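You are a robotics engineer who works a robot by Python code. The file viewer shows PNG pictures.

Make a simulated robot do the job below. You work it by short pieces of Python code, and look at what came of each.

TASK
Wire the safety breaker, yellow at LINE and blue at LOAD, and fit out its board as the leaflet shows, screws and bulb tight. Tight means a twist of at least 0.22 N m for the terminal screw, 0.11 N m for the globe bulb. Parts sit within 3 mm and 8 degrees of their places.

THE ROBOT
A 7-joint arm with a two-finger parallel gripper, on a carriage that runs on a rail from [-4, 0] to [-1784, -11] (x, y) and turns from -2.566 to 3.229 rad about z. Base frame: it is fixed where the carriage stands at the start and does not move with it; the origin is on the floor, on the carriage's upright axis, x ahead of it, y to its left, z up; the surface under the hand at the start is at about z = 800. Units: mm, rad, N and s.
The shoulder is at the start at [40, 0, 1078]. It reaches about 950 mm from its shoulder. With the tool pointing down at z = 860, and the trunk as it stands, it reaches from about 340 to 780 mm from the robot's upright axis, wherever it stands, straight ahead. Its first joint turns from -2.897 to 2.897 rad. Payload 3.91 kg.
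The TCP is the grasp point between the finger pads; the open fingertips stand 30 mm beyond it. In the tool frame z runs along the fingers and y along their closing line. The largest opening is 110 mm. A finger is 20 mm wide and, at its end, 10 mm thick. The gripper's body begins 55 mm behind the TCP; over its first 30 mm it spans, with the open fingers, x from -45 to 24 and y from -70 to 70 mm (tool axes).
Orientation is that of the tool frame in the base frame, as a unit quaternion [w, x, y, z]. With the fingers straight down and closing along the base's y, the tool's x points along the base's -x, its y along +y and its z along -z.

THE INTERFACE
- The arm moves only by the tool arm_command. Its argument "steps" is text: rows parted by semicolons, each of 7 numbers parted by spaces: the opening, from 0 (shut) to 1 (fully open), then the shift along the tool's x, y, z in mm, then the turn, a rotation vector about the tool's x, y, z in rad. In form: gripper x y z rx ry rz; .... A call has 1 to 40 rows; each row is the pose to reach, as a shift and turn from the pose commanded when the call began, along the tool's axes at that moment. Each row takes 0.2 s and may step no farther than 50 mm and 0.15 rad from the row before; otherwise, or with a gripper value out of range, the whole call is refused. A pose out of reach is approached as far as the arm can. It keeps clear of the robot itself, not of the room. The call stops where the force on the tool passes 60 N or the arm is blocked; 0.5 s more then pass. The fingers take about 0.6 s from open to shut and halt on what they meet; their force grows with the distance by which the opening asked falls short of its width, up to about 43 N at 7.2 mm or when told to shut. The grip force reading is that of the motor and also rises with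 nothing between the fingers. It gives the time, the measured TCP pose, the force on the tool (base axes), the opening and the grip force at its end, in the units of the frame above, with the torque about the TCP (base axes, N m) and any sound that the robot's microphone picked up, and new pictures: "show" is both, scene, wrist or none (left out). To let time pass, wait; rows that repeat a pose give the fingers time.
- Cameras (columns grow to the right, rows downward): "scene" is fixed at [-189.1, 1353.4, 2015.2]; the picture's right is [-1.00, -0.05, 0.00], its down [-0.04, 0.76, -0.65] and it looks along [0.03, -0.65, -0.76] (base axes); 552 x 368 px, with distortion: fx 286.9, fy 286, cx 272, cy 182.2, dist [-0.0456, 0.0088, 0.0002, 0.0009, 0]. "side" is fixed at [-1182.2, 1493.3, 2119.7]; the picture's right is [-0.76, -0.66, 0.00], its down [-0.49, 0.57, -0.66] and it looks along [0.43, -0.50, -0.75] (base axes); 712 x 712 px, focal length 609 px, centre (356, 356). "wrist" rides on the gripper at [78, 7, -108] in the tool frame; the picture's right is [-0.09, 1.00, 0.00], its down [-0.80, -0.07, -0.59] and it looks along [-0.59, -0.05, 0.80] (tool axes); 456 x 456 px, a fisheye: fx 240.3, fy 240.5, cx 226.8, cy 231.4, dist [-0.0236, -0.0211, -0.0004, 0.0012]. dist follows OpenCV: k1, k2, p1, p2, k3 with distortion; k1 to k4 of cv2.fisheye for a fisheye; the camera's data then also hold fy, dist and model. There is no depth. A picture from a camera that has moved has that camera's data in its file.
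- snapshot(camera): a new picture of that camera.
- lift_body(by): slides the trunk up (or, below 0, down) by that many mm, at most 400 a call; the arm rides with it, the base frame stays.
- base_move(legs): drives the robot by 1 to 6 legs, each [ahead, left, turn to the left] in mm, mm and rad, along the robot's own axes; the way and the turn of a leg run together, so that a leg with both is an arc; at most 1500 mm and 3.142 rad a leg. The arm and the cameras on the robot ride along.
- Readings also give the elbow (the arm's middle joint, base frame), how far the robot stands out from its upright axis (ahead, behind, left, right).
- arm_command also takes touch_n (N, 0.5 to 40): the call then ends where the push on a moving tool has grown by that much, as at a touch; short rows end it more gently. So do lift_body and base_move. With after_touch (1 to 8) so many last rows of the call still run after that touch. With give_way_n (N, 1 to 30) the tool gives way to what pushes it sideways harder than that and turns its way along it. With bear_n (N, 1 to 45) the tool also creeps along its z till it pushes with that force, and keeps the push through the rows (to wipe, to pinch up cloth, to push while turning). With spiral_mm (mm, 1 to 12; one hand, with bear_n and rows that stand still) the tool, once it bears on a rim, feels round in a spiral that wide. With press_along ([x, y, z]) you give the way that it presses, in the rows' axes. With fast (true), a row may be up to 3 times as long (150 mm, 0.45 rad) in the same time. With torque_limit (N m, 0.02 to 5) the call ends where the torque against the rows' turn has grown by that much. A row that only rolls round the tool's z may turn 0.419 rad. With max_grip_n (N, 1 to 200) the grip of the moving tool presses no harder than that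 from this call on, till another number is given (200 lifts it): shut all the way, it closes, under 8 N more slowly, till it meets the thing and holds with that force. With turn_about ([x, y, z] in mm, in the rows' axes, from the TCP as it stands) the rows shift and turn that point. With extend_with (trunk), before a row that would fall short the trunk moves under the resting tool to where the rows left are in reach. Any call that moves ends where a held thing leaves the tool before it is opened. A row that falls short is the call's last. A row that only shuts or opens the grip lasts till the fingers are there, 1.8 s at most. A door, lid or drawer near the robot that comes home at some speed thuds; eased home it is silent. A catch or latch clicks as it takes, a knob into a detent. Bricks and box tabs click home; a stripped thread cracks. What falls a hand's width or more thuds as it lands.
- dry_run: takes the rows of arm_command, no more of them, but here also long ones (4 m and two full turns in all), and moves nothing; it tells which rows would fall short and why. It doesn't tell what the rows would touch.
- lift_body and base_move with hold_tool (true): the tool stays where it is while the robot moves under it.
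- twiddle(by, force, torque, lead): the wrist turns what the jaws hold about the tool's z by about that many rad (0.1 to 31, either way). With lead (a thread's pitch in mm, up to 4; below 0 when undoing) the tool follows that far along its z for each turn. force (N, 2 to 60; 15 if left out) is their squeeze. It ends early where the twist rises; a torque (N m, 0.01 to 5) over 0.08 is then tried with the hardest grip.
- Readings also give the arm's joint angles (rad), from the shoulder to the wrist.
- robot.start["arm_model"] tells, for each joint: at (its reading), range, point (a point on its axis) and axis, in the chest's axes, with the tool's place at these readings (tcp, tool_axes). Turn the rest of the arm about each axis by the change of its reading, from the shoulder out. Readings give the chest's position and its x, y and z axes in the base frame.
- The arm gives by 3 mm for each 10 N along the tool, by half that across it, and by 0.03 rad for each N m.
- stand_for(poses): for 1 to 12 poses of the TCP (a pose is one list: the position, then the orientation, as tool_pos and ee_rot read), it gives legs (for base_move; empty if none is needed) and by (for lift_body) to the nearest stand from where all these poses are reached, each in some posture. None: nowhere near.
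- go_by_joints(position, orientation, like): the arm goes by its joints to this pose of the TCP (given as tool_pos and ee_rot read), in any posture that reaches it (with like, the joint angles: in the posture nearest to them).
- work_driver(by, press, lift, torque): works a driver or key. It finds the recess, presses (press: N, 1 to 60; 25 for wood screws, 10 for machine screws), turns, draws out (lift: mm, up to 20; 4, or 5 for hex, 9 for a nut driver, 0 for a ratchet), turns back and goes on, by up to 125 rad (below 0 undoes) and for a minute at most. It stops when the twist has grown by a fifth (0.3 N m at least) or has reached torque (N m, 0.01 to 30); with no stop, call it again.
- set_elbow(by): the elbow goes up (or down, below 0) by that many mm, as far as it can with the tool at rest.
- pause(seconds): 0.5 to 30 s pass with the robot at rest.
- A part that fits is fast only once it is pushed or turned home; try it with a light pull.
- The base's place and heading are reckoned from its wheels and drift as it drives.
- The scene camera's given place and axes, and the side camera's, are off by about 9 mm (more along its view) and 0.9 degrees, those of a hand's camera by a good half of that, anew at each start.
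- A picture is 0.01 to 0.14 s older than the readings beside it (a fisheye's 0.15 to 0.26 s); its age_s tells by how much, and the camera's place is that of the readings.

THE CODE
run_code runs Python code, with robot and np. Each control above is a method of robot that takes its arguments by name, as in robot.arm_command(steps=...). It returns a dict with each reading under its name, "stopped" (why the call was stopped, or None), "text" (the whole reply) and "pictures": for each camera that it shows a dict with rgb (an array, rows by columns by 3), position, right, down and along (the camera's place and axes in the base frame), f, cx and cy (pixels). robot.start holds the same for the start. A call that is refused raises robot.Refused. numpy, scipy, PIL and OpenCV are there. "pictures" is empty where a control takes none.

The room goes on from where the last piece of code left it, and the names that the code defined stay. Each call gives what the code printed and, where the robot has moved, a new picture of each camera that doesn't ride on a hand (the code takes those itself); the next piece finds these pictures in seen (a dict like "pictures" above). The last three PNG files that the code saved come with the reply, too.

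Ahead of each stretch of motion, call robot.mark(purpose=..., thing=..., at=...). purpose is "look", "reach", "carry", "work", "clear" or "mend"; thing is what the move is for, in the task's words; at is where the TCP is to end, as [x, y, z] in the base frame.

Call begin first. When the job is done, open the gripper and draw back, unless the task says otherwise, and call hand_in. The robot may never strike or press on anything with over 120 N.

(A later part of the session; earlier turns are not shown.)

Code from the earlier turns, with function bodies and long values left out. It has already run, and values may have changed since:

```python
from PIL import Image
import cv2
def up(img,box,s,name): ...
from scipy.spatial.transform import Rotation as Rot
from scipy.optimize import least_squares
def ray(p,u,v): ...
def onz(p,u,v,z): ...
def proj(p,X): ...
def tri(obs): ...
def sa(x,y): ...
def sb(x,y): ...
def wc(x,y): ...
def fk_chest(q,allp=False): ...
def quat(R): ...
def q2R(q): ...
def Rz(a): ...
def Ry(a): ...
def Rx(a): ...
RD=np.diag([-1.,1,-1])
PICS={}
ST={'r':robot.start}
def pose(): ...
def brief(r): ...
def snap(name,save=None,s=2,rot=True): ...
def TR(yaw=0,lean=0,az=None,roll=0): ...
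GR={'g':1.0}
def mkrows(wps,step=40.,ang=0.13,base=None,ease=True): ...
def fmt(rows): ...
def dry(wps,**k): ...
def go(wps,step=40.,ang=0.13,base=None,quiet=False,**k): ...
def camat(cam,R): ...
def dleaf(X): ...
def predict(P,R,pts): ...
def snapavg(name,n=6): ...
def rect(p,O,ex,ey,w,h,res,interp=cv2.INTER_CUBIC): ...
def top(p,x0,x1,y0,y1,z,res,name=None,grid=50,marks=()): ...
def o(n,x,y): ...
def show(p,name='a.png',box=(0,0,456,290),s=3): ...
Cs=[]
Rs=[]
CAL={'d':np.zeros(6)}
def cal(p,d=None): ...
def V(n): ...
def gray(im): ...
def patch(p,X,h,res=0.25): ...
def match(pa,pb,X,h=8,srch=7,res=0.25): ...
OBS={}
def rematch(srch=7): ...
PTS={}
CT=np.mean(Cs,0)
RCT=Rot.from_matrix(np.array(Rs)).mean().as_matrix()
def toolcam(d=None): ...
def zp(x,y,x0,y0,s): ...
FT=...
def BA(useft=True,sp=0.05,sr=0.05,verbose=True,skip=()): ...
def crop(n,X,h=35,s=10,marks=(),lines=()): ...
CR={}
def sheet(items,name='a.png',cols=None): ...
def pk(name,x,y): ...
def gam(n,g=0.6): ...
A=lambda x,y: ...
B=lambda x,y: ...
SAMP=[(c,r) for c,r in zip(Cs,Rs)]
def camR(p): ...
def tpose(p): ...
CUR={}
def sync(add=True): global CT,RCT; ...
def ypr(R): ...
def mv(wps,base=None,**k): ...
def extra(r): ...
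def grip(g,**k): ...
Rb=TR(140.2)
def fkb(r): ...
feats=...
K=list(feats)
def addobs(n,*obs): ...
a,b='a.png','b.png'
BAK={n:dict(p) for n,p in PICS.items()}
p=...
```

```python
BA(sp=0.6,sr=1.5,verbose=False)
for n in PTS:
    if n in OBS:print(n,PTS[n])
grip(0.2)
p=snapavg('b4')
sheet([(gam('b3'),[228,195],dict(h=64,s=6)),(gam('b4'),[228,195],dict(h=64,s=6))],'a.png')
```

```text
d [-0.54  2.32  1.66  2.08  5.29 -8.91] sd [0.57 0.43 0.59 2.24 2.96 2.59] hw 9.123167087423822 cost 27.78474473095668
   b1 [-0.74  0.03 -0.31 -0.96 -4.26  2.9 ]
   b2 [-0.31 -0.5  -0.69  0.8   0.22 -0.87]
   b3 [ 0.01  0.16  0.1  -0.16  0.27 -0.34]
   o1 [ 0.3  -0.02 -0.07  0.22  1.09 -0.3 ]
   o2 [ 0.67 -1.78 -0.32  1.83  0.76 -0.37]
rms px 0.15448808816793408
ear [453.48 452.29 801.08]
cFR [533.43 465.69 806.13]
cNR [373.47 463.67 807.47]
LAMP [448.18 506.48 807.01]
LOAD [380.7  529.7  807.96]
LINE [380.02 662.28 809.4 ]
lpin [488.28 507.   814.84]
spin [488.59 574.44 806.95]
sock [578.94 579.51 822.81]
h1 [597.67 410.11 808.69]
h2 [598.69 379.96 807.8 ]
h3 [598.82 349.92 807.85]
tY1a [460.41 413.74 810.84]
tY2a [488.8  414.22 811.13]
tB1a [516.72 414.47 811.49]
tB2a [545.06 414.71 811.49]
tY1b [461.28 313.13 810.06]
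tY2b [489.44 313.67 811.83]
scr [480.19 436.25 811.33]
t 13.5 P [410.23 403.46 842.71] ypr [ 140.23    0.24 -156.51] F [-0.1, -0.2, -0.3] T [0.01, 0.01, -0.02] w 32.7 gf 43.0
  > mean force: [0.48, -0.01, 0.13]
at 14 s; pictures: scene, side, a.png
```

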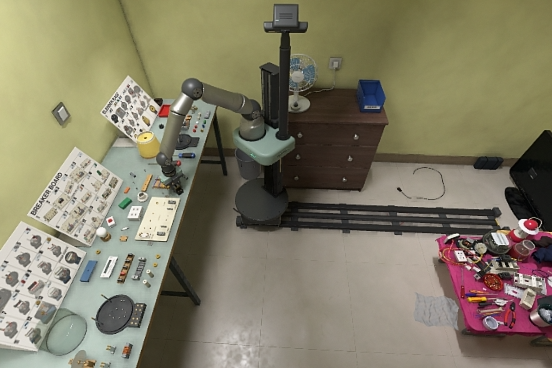

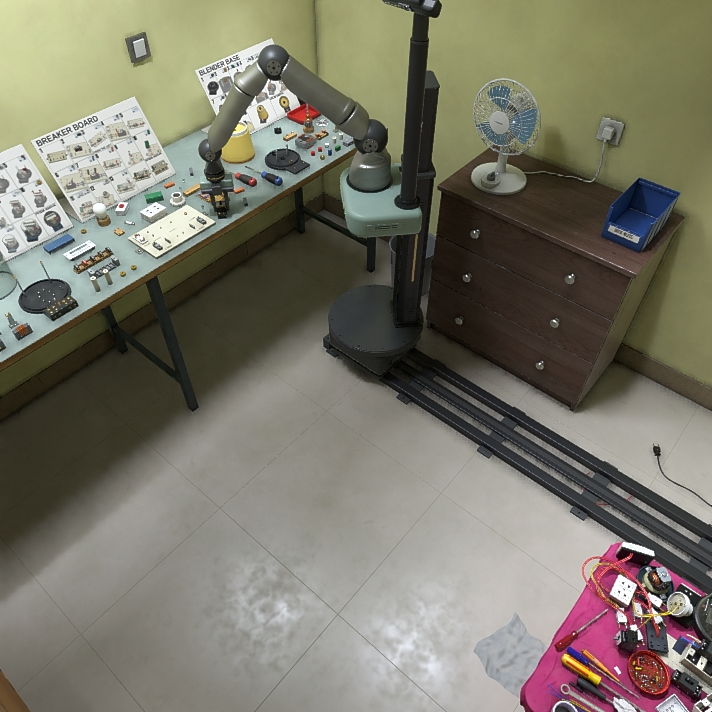

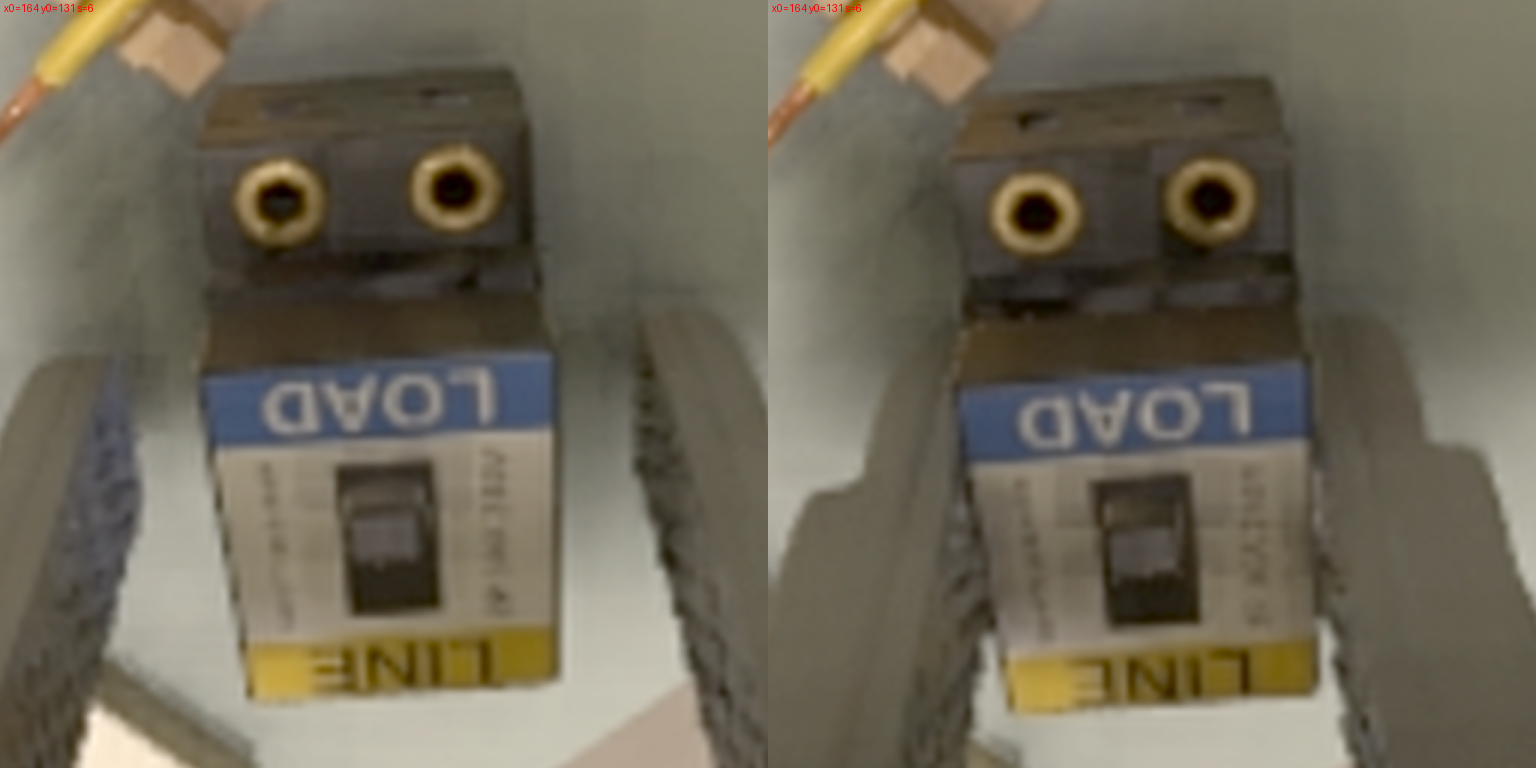

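```python
print({n:p['age_s'] for n,p in PICS.items()})
A=lambda x,y:pk('a.png',x,y)
tc=toolcam()
def tl(ob,z):return onz(tc,ob[1],ob[2],z)
for z in (22,24,26,28):
    a_,b_=tl(A(1035,213),z),tl(A(1211,200),z);print('rings',z,a_,b_,np.linalg.norm(a_-b_))
for z in (6,8,10,12):
    c=[tl(A(*u),z) for u in((957,388),(1310,360),(1012,713),(1318,692))];print('top',z,*c,np.mean(c,0))
for z in (42,44,46,48):
    c=[tl(A(*u),z) for u in((972,101),(1270,77))];print('bottom',z,*c)
for z in (22,24,26,28):
    c=[tl(A(*u),z) for u in((953,159),(1289,134))];print('shoulder edge',z,*c)
fp={'p1':[406,583,810],'p2':[406,608,810]}
sheet([(v,fp[k],dict(h=10,s=16,marks=[fp[k]])) for k in fp for v in('b1','o2','o1')],'b.png',3)
```

```text
{'o1': 0.244, 'o2': 0.24, 'l1': 0.234, 'b1': 0.222, 'b2': 0.232, 'b3': 0.228, 'b4': 0.243}
rings 22 [26.62 -9.02 22.  ] [26.59  7.92 22.  ] 16.93775862148841
rings 24 [25.88 -9.25 24.  ] [25.85  7.95 24.  ] 17.196826338619463
rings 26 [25.14 -9.47 26.  ] [25.11  7.98 26.  ] 17.455894055750523
rings 28 [24.4 -9.7 28. ] [24.37  8.02 28.  ] 17.71496177288158
top 6 [ 16.42 -16.17   6.  ] [16.75 15.59  6.  ] [-22.03 -16.24   6.  ] [-21.64  15.86   6.  ] [-2.62 -0.24  6.  ]
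top 8 [ 15.4  -16.55   8.  ] [15.74 15.76  8.  ] [-23.72 -16.63   8.  ] [-23.32  16.04   8.  ] [-3.98 -0.35  8.  ]
top 10 [ 14.38 -16.93  10.  ] [14.72 15.93 10.  ] [-25.41 -17.01  10.  ] [-25.01  16.21  10.  ] [-5.33 -0.45 10.  ]
top 12 [ 13.35 -17.32  12.  ] [13.71 16.1  12.  ] [-27.1 -17.4  12. ] [-26.69  16.39  12.  ] [-6.68 -0.56 12.  ]
bottom 42 [ 33.   -16.63  42.  ] [33.1 15.4 42. ]
bottom 44 [ 32.44 -16.93  44.  ] [32.54 15.53 44.  ]
bottom 46 [ 31.89 -17.23  46.  ] [31.99 15.66 46.  ]
bottom 48 [ 31.33 -17.53  48.  ] [31.43 15.78 48.  ]
shoulder edge 22 [ 32.96 -16.19  22.  ] [32.88 15.66 22.  ]
shoulder edge 24 [ 32.31 -16.53  24.  ] [32.23 15.81 24.  ]
shoulder edge 26 [ 31.67 -16.87  26.  ] [31.59 15.96 26.  ]
shoulder edge 28 [ 31.03 -17.2   28.  ] [30.95 16.11 28.  ]
at 14 s; pictures: b.png
```

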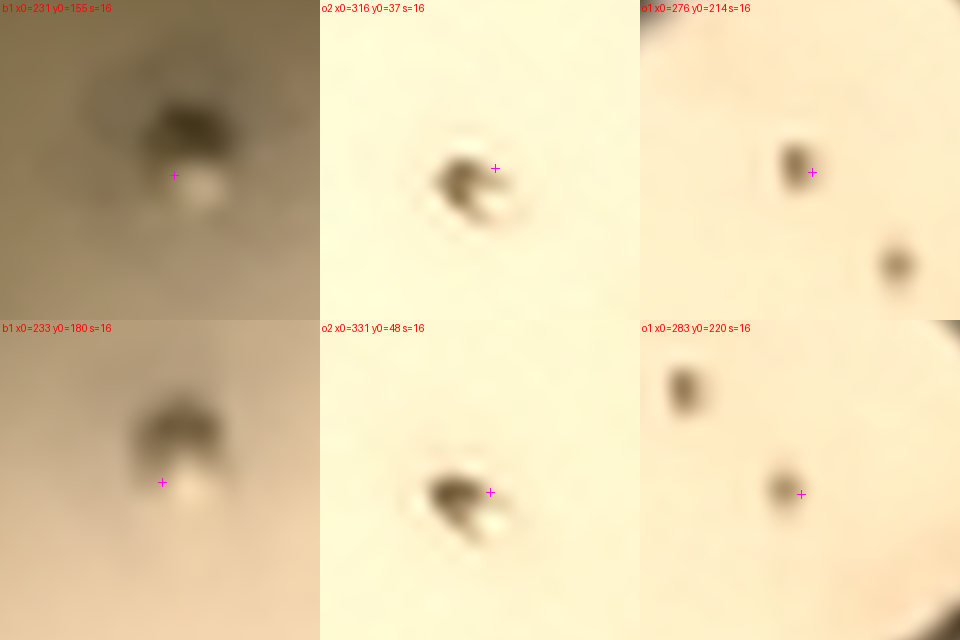

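```python
def look(name,n=6):
    r=robot.pause(seconds=0.5);ST['r']=r;P,R=sync();p=snapavg(name,n);return p
robot.mark(purpose='carry',thing='safety breaker',at=[407,593.3,852])
mv([([410,403.5,875],TR(140.2),None,33),([409,440,892],TR(130)),([407.3,570,890],TR(94)),([407,593.3,870],TR(90),None,20)])
p0=snapavg('tmp');P_=CUR['p'][0].copy()
p=look('b5');print(CUR['p'][0]-P_)
print(cv2.phaseCorrelate(gray(p0['rgb'])[20:140,100:300],gray(p['rgb'])[20:140,100:300]))
show(p)
a1=np.array(top(V('b1'),360,545,455,680,807.5,0.3));a2=np.array(top(V('b5'),360,545,455,680,807.5,0.3))
Image.fromarray(np.hstack([a1,a2])).save('b.png')
```

```text
t 16.1 P [404.85 593.4  870.24] err [-2.15  0.1   0.24] rot err [ 5.77 -1.65  3.29] ypr [90.19  0.34 74.19] F [0.2, -0.7, -1.3] T [-0.02, 0.03, 0.01] w 32.7 gf 43.0
[ 0.24 -0.13  0.24]
((-0.26632111670873826, -0.1945857274895033), 0.9669753995339075)
at 17 s; pictures: scene, side, a.png, b.png
```

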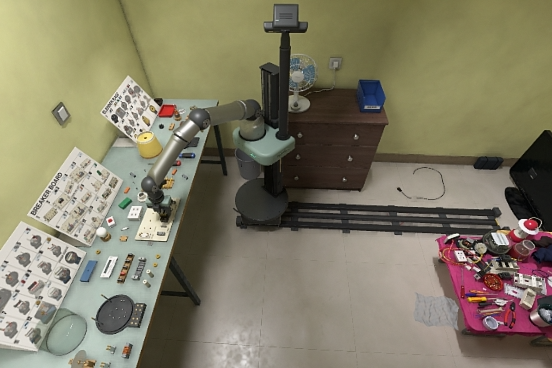

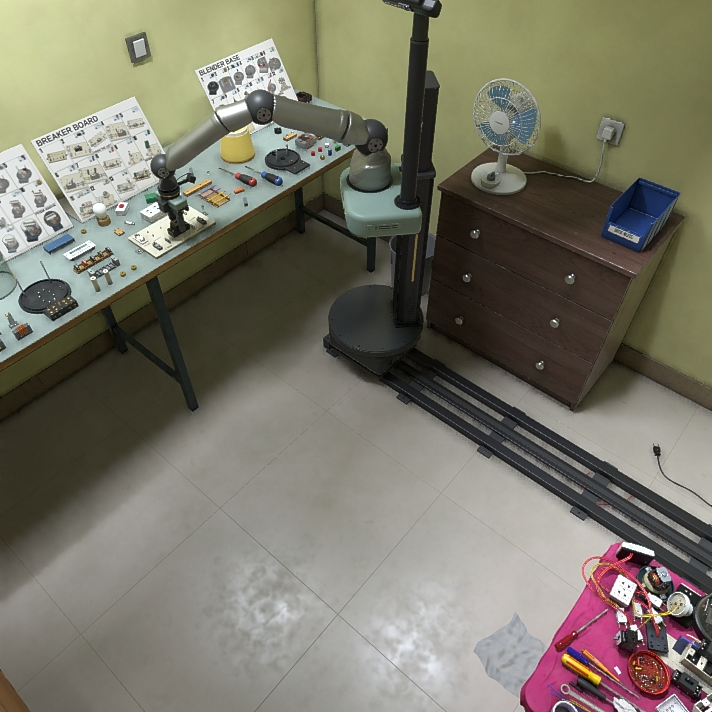

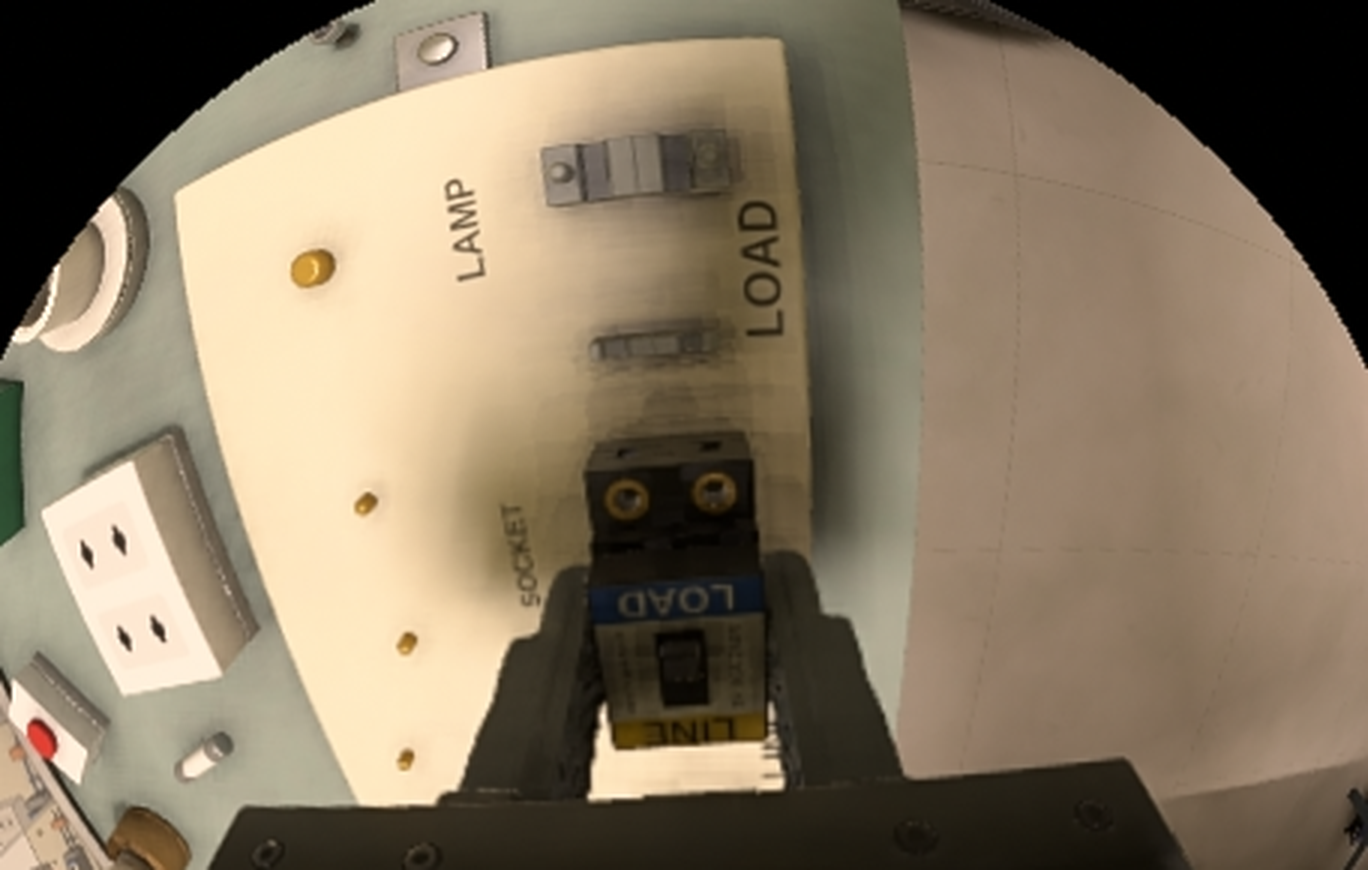

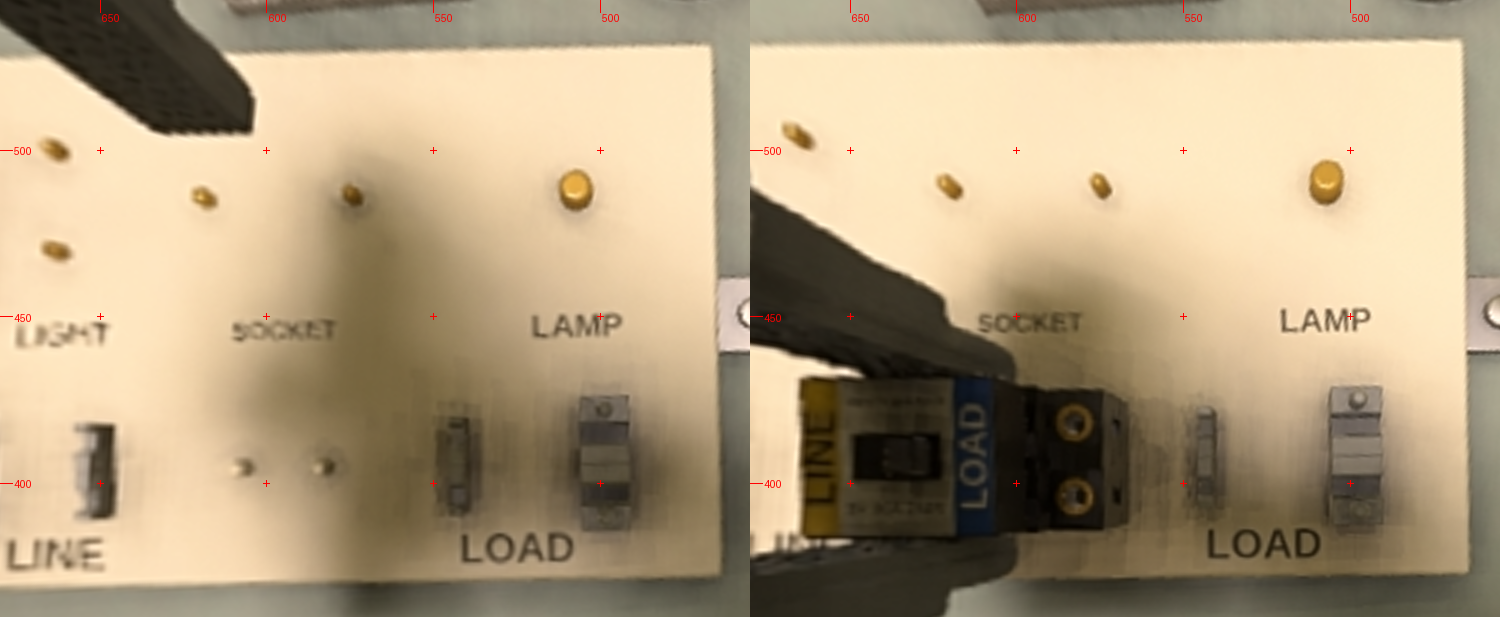

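```python
STALE={'o1','o2','l1','b1','b2','b3'}
VD={}
def V(n):return cal(PICS[n],CAL['d']+VD.get(n,0))
def Vraw(n):return cal(PICS[n])
TOOLOBS=[]  # (uv, point in tool frame, sigma px)
def BA(verbose=True):
    names=[n for n in OBS if len(OBS[n])>1];views=sorted({v for n in names for v in OBS[n]})
    x0=np.concatenate([CAL['d'],[9.]]+[VD.get(v,np.zeros(6)) for v in views]+[PTS[n] for n in names])
    sig=np.array([[1.5]*3+[5]*3 if v in STALE else [0.35]*3+[1.0]*3 for v in views])
    byv={v:([i for i,n in enumerate(names) if v in OBS[n]],np.array([OBS[n][v] for n in names if v in OBS[n]])) for v in views}
    def res(x,split=False):
        d=x[:6];vd=x[7:7+6*len(views)].reshape(-1,6);P=x[7+6*len(views):].reshape(-1,3);r=[];lab=[]
        for i,v in enumerate(views):
            idx,uv=byv[v];r.append((proj(cal(PICS[v],d+vd[i]),P[idx])-uv)/0.3);lab+=[(names[k],v) for k in idx]
        tc=toolcam(d)
        for uv,(a,b) in FT:r.append([(proj(tc,np.array([x[6]*a,55*b,30.]))-uv)/0.5]);lab.append(('ft',(a,b)))
        r=np.vstack(r)
        if split:return lab,r
        ex=[(proj(tc,np.array(X,float))-uv)/np.array(s_) for uv,X,s_ in TOOLOBS]
        return np.concatenate([r.ravel(),d[:3]/4,d[3:]/7,(vd/sig).ravel()]+ex)
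    s=least_squares(res,x0,loss='soft_l1',f_scale=1.5)
    x=s.x;cov=np.linalg.inv(s.jac.T@s.jac)
    print('d',x[:6],'sd',np.sqrt(np.diag(cov))[:6],'hw %.2f cost %.1f'%(x[6],s.cost))
    CAL['d']=x[:6].copy()
    for v,e in zip(views,x[7:7+6*len(views)].reshape(-1,6)):
        VD[v]=e.copy()
        if verbose:print('  ',v,e)
    for n,X in zip(names,x[7+6*len(views):].reshape(-1,3)):PTS[n]=X.copy()
    lab,r=res(x,True);print('rms px %.2f'%(np.sqrt(np.mean(np.square(r)))*0.3))
    for l,e in zip(lab,r):
        if np.linalg.norm(e)>2.5:print('  ',l,e*0.3)
BA(False)
def addmatch(n,ref,X,h,views,srch=4,thr=0.7):
    if n not in OBS or ref not in OBS[n]:OBS.setdefault(n,{})[ref]=proj(V(ref),np.array(X,float));PTS.setdefault(n,np.array(X,float))
    Xr=onz(V(ref),*OBS[n][ref],PTS[n][2]);msg=n
    for v in views:
        u2,s=match(V(ref),V(v),Xr,h,srch);msg+=' %s %.2f'%(v,s)
        if s>thr:OBS[n][v]=u2
    print(msg)
addmatch('LAMP','b1',None,12,['b5']);addmatch('LOAD','b1',None,8,['b5']);addmatch('cNR','b1',None,5,['b5']);addmatch('sock','b1',None,20,['b5'])
addmatch('SOCK','b5',[448,591,807.5],9,['b1','o2'])
for n in ['LAMP','sock']:addmatch(n,'b1',None,12,['b3','b4'])
for n in ['tY1a','tY2a','tB1a','tB2a','tY1b','tY2b','ear','cFR','lpin','scr']:addmatch(n,'b3',None,5,['b4'],2)
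feats={'ear':PTS['ear'],'cFR':PTS['cFR'],'lpin':PTS['lpin'],'s1':[488,574,813],'s2':[488,618,813],'l1':[503,664,813],'l2':[473,664,813],'cp1':[422,499,824],'cp2':[391,499,824],'scr':PTS['scr']}
K=list(feats)
for fn,ks in(('a.png',K[:5]),('b.png',K[5:])):
    sheet([(v,feats[k],dict(h=12,s=12,marks=[feats[k]])) for v in('b5','b4','b1','o2') for k in ks],fn,5)
```

```text
d [  0.05   1.67   2.14  -0.23   0.94 -10.  ] sd [0.78 0.62 0.53 3.69 4.36 3.27] hw 9.04 cost 14.1
rms px 0.12
LAMP b5 0.95
LOAD b5 0.97
cNR b5 0.97
sock b5 1.00
SOCK b1 0.68 o2 0.78
LAMP b3 0.87 b4 0.88
sock b3 0.00 b4 0.00
tY1a b4 0.96
tY2a b4 0.94
tB1a b4 0.98
tB2a b4 0.99
tY1b b4 0.96
tY2b b4 0.99
ear b4 0.98
cFR b4 1.00
lpin b4 0.98
scr b4 0.96
at 17 s; pictures: a.png, b.png
```

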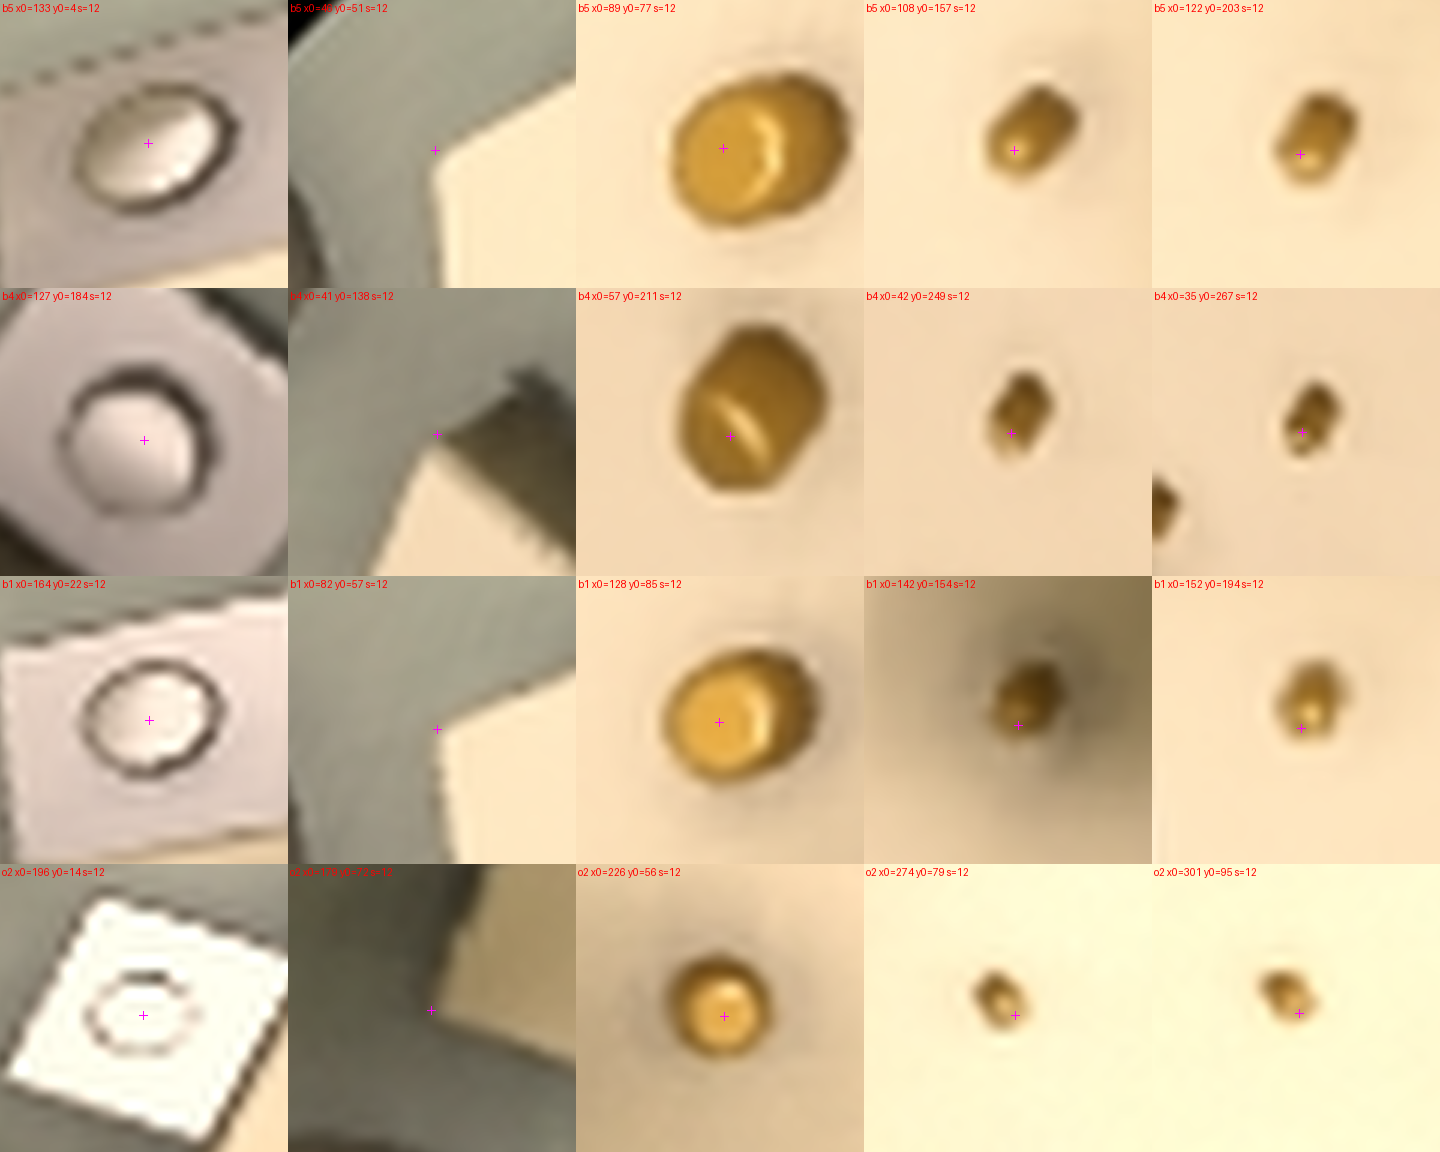

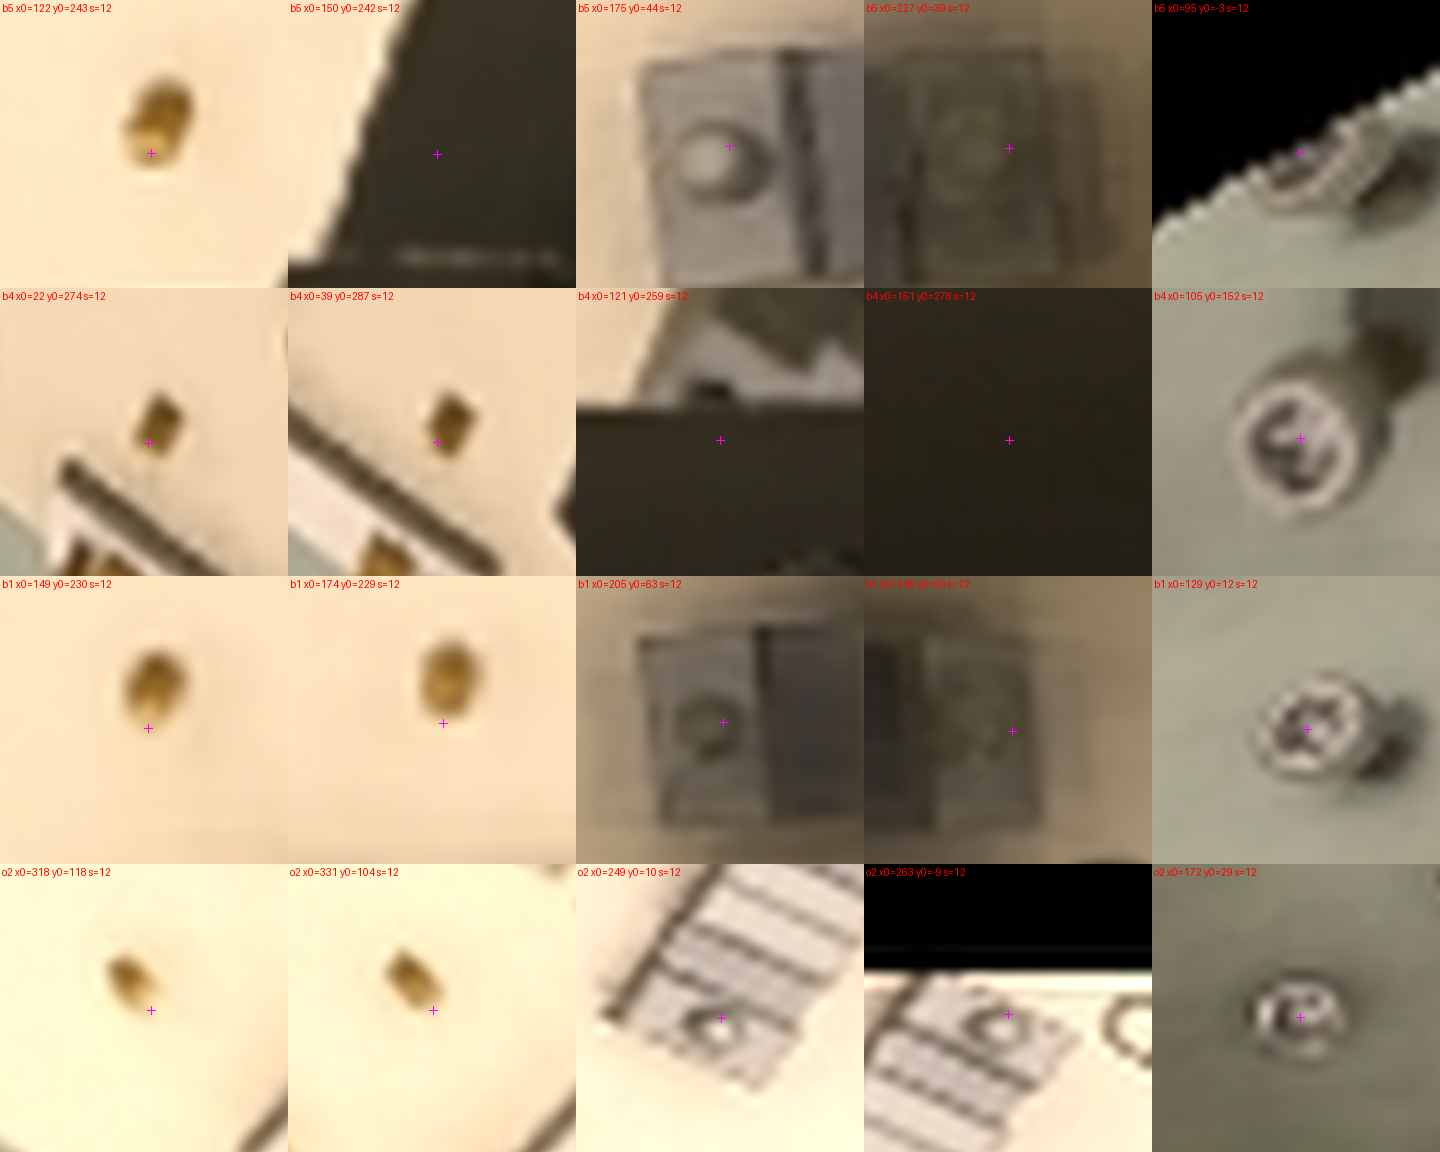

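```python
OBS.pop('spin',None)
addobs('ear',(a,151,149));addobs('cFR',(a,431,156));addobs('lpin',(a,721,160))
addobs('s1',(a,1032,133),(a,1020,414),(a,1029,701),(a,1001,1001))
addobs('s2',(a,1316,139),(a,1312,418),(a,1313,700),(a,1289,996))
addobs('l1',(b,159,123),(b,160,425),(b,155,688),(b,133,981))
addobs('l2',(b,451,424),(b,451,680),(b,413,981))
addobs('cp1',(b,711,162),(b,706,727),(b,718,1031))
addobs('cp2',(b,972,150),(b,975,722),(b,1001,1026))
OBS['p1']={'b1':zp(194,160,231,155,16),'o2':zp(476-320,192,316,37,16)};PTS['p1']=np.array([406,583,810.])
OBS['p2']={'b1':zp(181,455-320,233,180,16),'o2':zp(468-320,507-320,331,48,16)};PTS['p2']=np.array([406,608,810.])
BA()
for n in OBS:print(n,PTS[n])
```

```text
d [-0.49  1.6   2.11 -0.8   3.87 -9.52] sd [0.56 0.55 0.51 3.17 3.03 2.43] hw 9.05 cost 22.3
   b1 [-0.98  0.82 -0.94 -2.53 -5.41  6.18]
   b2 [-0.47 -0.01 -1.11  0.83 -0.24 -1.07]
   b3 [-0.17  0.77 -0.18 -0.19 -0.43 -1.43]
   b4 [ 0.01  0.    0.01 -0.03  0.21 -0.45]
   b5 [-0.05 -0.13  0.07  0.13 -0.05  0.17]
   o1 [ 0.56  0.06 -0.34 -0.07  2.31  1.89]
   o2 [ 1.3  -1.11 -0.7   2.9   0.04  1.73]
rms px 0.12
cNR [373.74 464.56 807.71]
LAMP [448.53 507.21 808.  ]
LOAD [381.02 530.57 808.33]
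LINE [380.9  663.08 810.18]
sock [578.96 579.54 823.88]
h1 [597.45 410.56 809.26]
h2 [598.34 380.47 808.53]
h3 [598.32 350.53 808.57]
tY1a [460.3  414.41 810.85]
tY2a [488.84 414.92 811.31]
tB1a [516.75 415.04 811.6 ]
tB2a [544.95 415.23 811.81]
tY1b [461.32 313.78 809.43]
tY2b [489.57 314.27 811.44]
ear [453.62 453.09 801.21]
cFR [533.42 466.15 806.67]
lpin [488.46 507.56 815.43]
scr [480.27 436.91 811.34]
SOCK [447.98 590.94 807.47]
s1 [487.76 573.89 810.34]
s2 [487.43 618.05 810.53]
l1 [502.21 662.4  810.53]
l2 [472.04 662.44 810.21]
cp1 [423.02 499.83 825.  ]
cp2 [393.18 499.17 826.64]
p1 [406.93 584.75 806.4 ]
p2 [406.91 610.05 805.04]
at 17 s; pictures: none, as the robot has not moved
```

```python
print(onz(V('b1'),*OBS['p1']['b1'],810),onz(V('b1'),*OBS['p2']['b1'],810))
sheet([(gam('b5'),[228,195],dict(h=64,s=6)),(gam('b4'),[228,195],dict(h=64,s=6))],'a.png')
tc=toolcam();A=lambda x,y:pk('a.png',x,y)
print(tl(A(1035,213),22.5),tl(A(1211,200),22.5))
c=[tl(A(*u),6.5) for u in((957,388),(1310,360),(1012,713),(1318,692))];print(np.mean(c,0))
Rb=TR(90.55)
mv([([406.8,593.5,864],Rb),([406.8,593.5,860],Rb)])
p=look('b6');print(CUR['p'][0],ypr(CUR['p'][1]))
```

```text
[406.94 583.32 810.  ] [407.09 607.55 810.  ]
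[26.21 -8.89 22.5 ] [26.19  8.04 22.5 ]
[-3.03 -0.11  6.5 ]
t 17.3 P [407.06 593.42 860.33] err [ 0.26 -0.08  0.33] rot err [-3.02 -4.75 -5.54] ypr [ 90.23   0.32 -32.56] F [-0.7, -0.2, -0.1] T [-0.01, 0.02, -0.03] w 32.7 gf 42.8
[407.1  593.35 860.42] [ 90.23   0.36 -37.72]
at 18 s; pictures: scene, side, a.png
```

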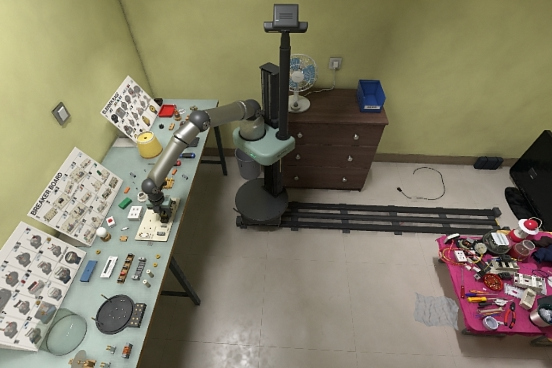

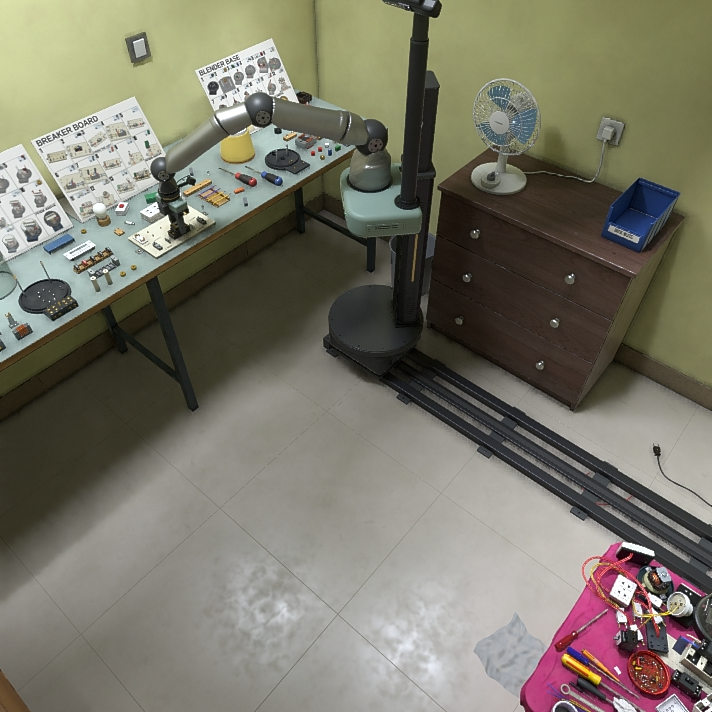

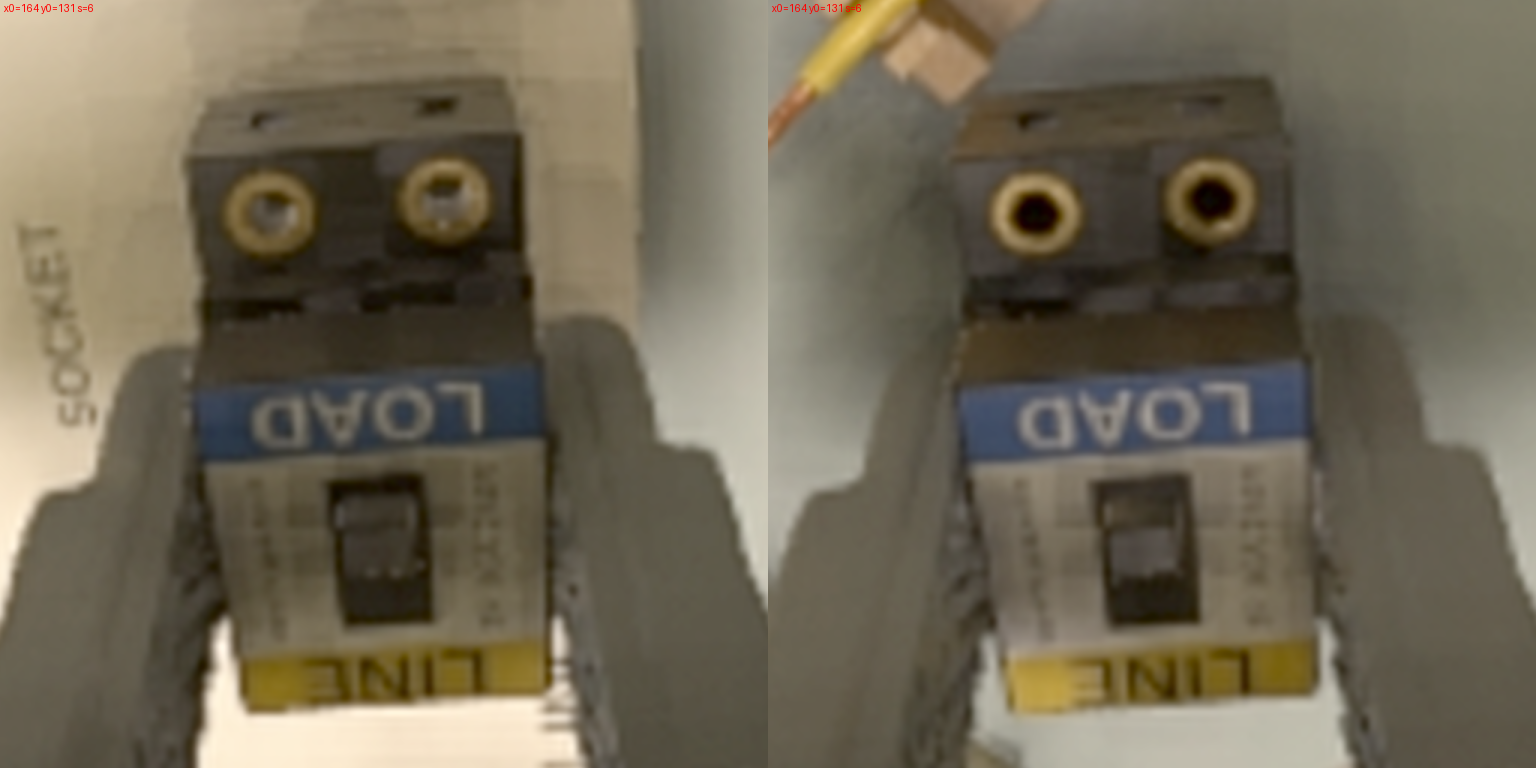

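```python
robot.mark(purpose='work',thing='safety breaker',at=[406.6,593.1,852])
P,R=CUR['p']
mv([([406.6,593.1,858.5],R),([406.6,593.1,848],R,None,2.5)],touch_n=8)
```

```text
t 19.5 P [408.18 591.23 855.07] err [ 1.58 -1.87  7.07] rot err [2.54 5.93 0.23] ypr [  90.25    0.09 -124.88] F [-0.5, -4.3, 1.5] T [0.41, 0.28, 0.04] w 32.7 gf 43.0
  STOP: stopped in row 6: the force on the tool changed by as much as was asked; the commanded pose now lies on the row's line, as far along as the tool got
  > heard: snap
  > stopped in row 6: the force on the tool changed by as much as was asked; the commanded pose now lies on the row's line, as far along as the tool got
at 20 s; pictures: scene, side
```

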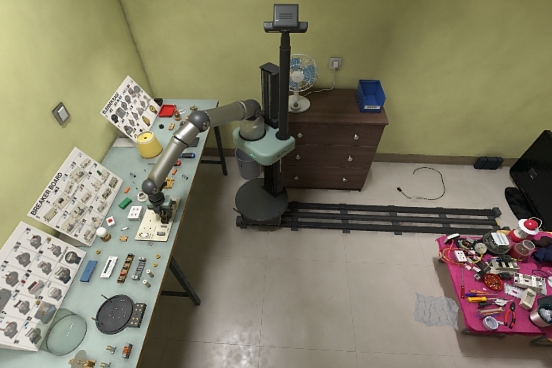

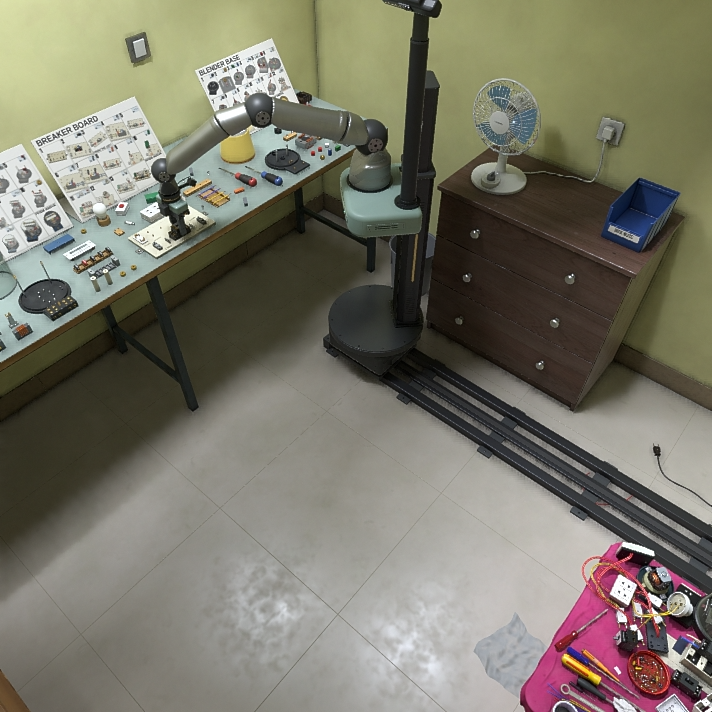

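```python
p=look('b7');print(ST['r']['text'])
show(V('b7'),'b.png')
sheet([(gam('b6'),[228,175],dict(h=64,s=6)),(gam('b7'),[228,175],dict(h=64,s=6))],'a.png')
for v in('b6','b7'):
    for n,h in(('LAMP',12),('LOAD',8),('SOCK',9),('cNR',5)):
        u2,s=match(V('b5'),V(v),onz(V('b5'),*OBS[n]['b5'],PTS[n][2]),h,4)
        if u2 is not None:
            print(v,n,'%.2f'%s,onz(V(v),*u2,PTS[n][2])-PTS[n])
            if s>0.8:OBS[n][v]=u2
```

```text
clock: 20.0
tool_pos: [407.8, 591.2, 855.0]
ee_rot: [0.001, 0.708, -0.707, 0.0]
wrist_force: [0.6, -4.9, 1.1]
mean force: [0.27, -3.21, 0.67]
torque: [0.38, 0.27, 0.09]
gripper_width: 32.7
finger_force: 43.0
joint angles: [-0.162, 1.093, -0.054, 1.042, 0.056, 1.011, -0.628]
elbow: [219.8, 330.3, 1219.8]
trunk travel left (down, up): [-523.0, 67.0]
robot x, y, heading: [3.6, 1.1, 0.837]
stands out: [768.0, 1427.0, 1555.0, 232.0]
chest position: [-0.0, -0.7, 1077.6]
chest axes: [[0.6676, 0.7446, 0.0002], [-0.7446, 0.6676, 0.0002], [0.0, -0.0003, 1.0]]
b6 LAMP 0.99 [0.06 0.35 0.  ]
b6 LOAD 0.99 [0.34 0.22 0.  ]
b6 SOCK 0.92 [0.22 0.16 0.  ]
b6 cNR 0.99 [0.55 0.33 0.  ]
b7 LAMP 0.99 [ 1.   -0.59  0.  ]
b7 LOAD 0.99 [ 1.06 -0.6   0.  ]
b7 SOCK 0.90 [ 1.23 -0.58  0.  ]
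b7 cNR 1.00 [ 1.35 -0.71  0.  ]
at 20 s; pictures: scene, side, b.png, a.png
```

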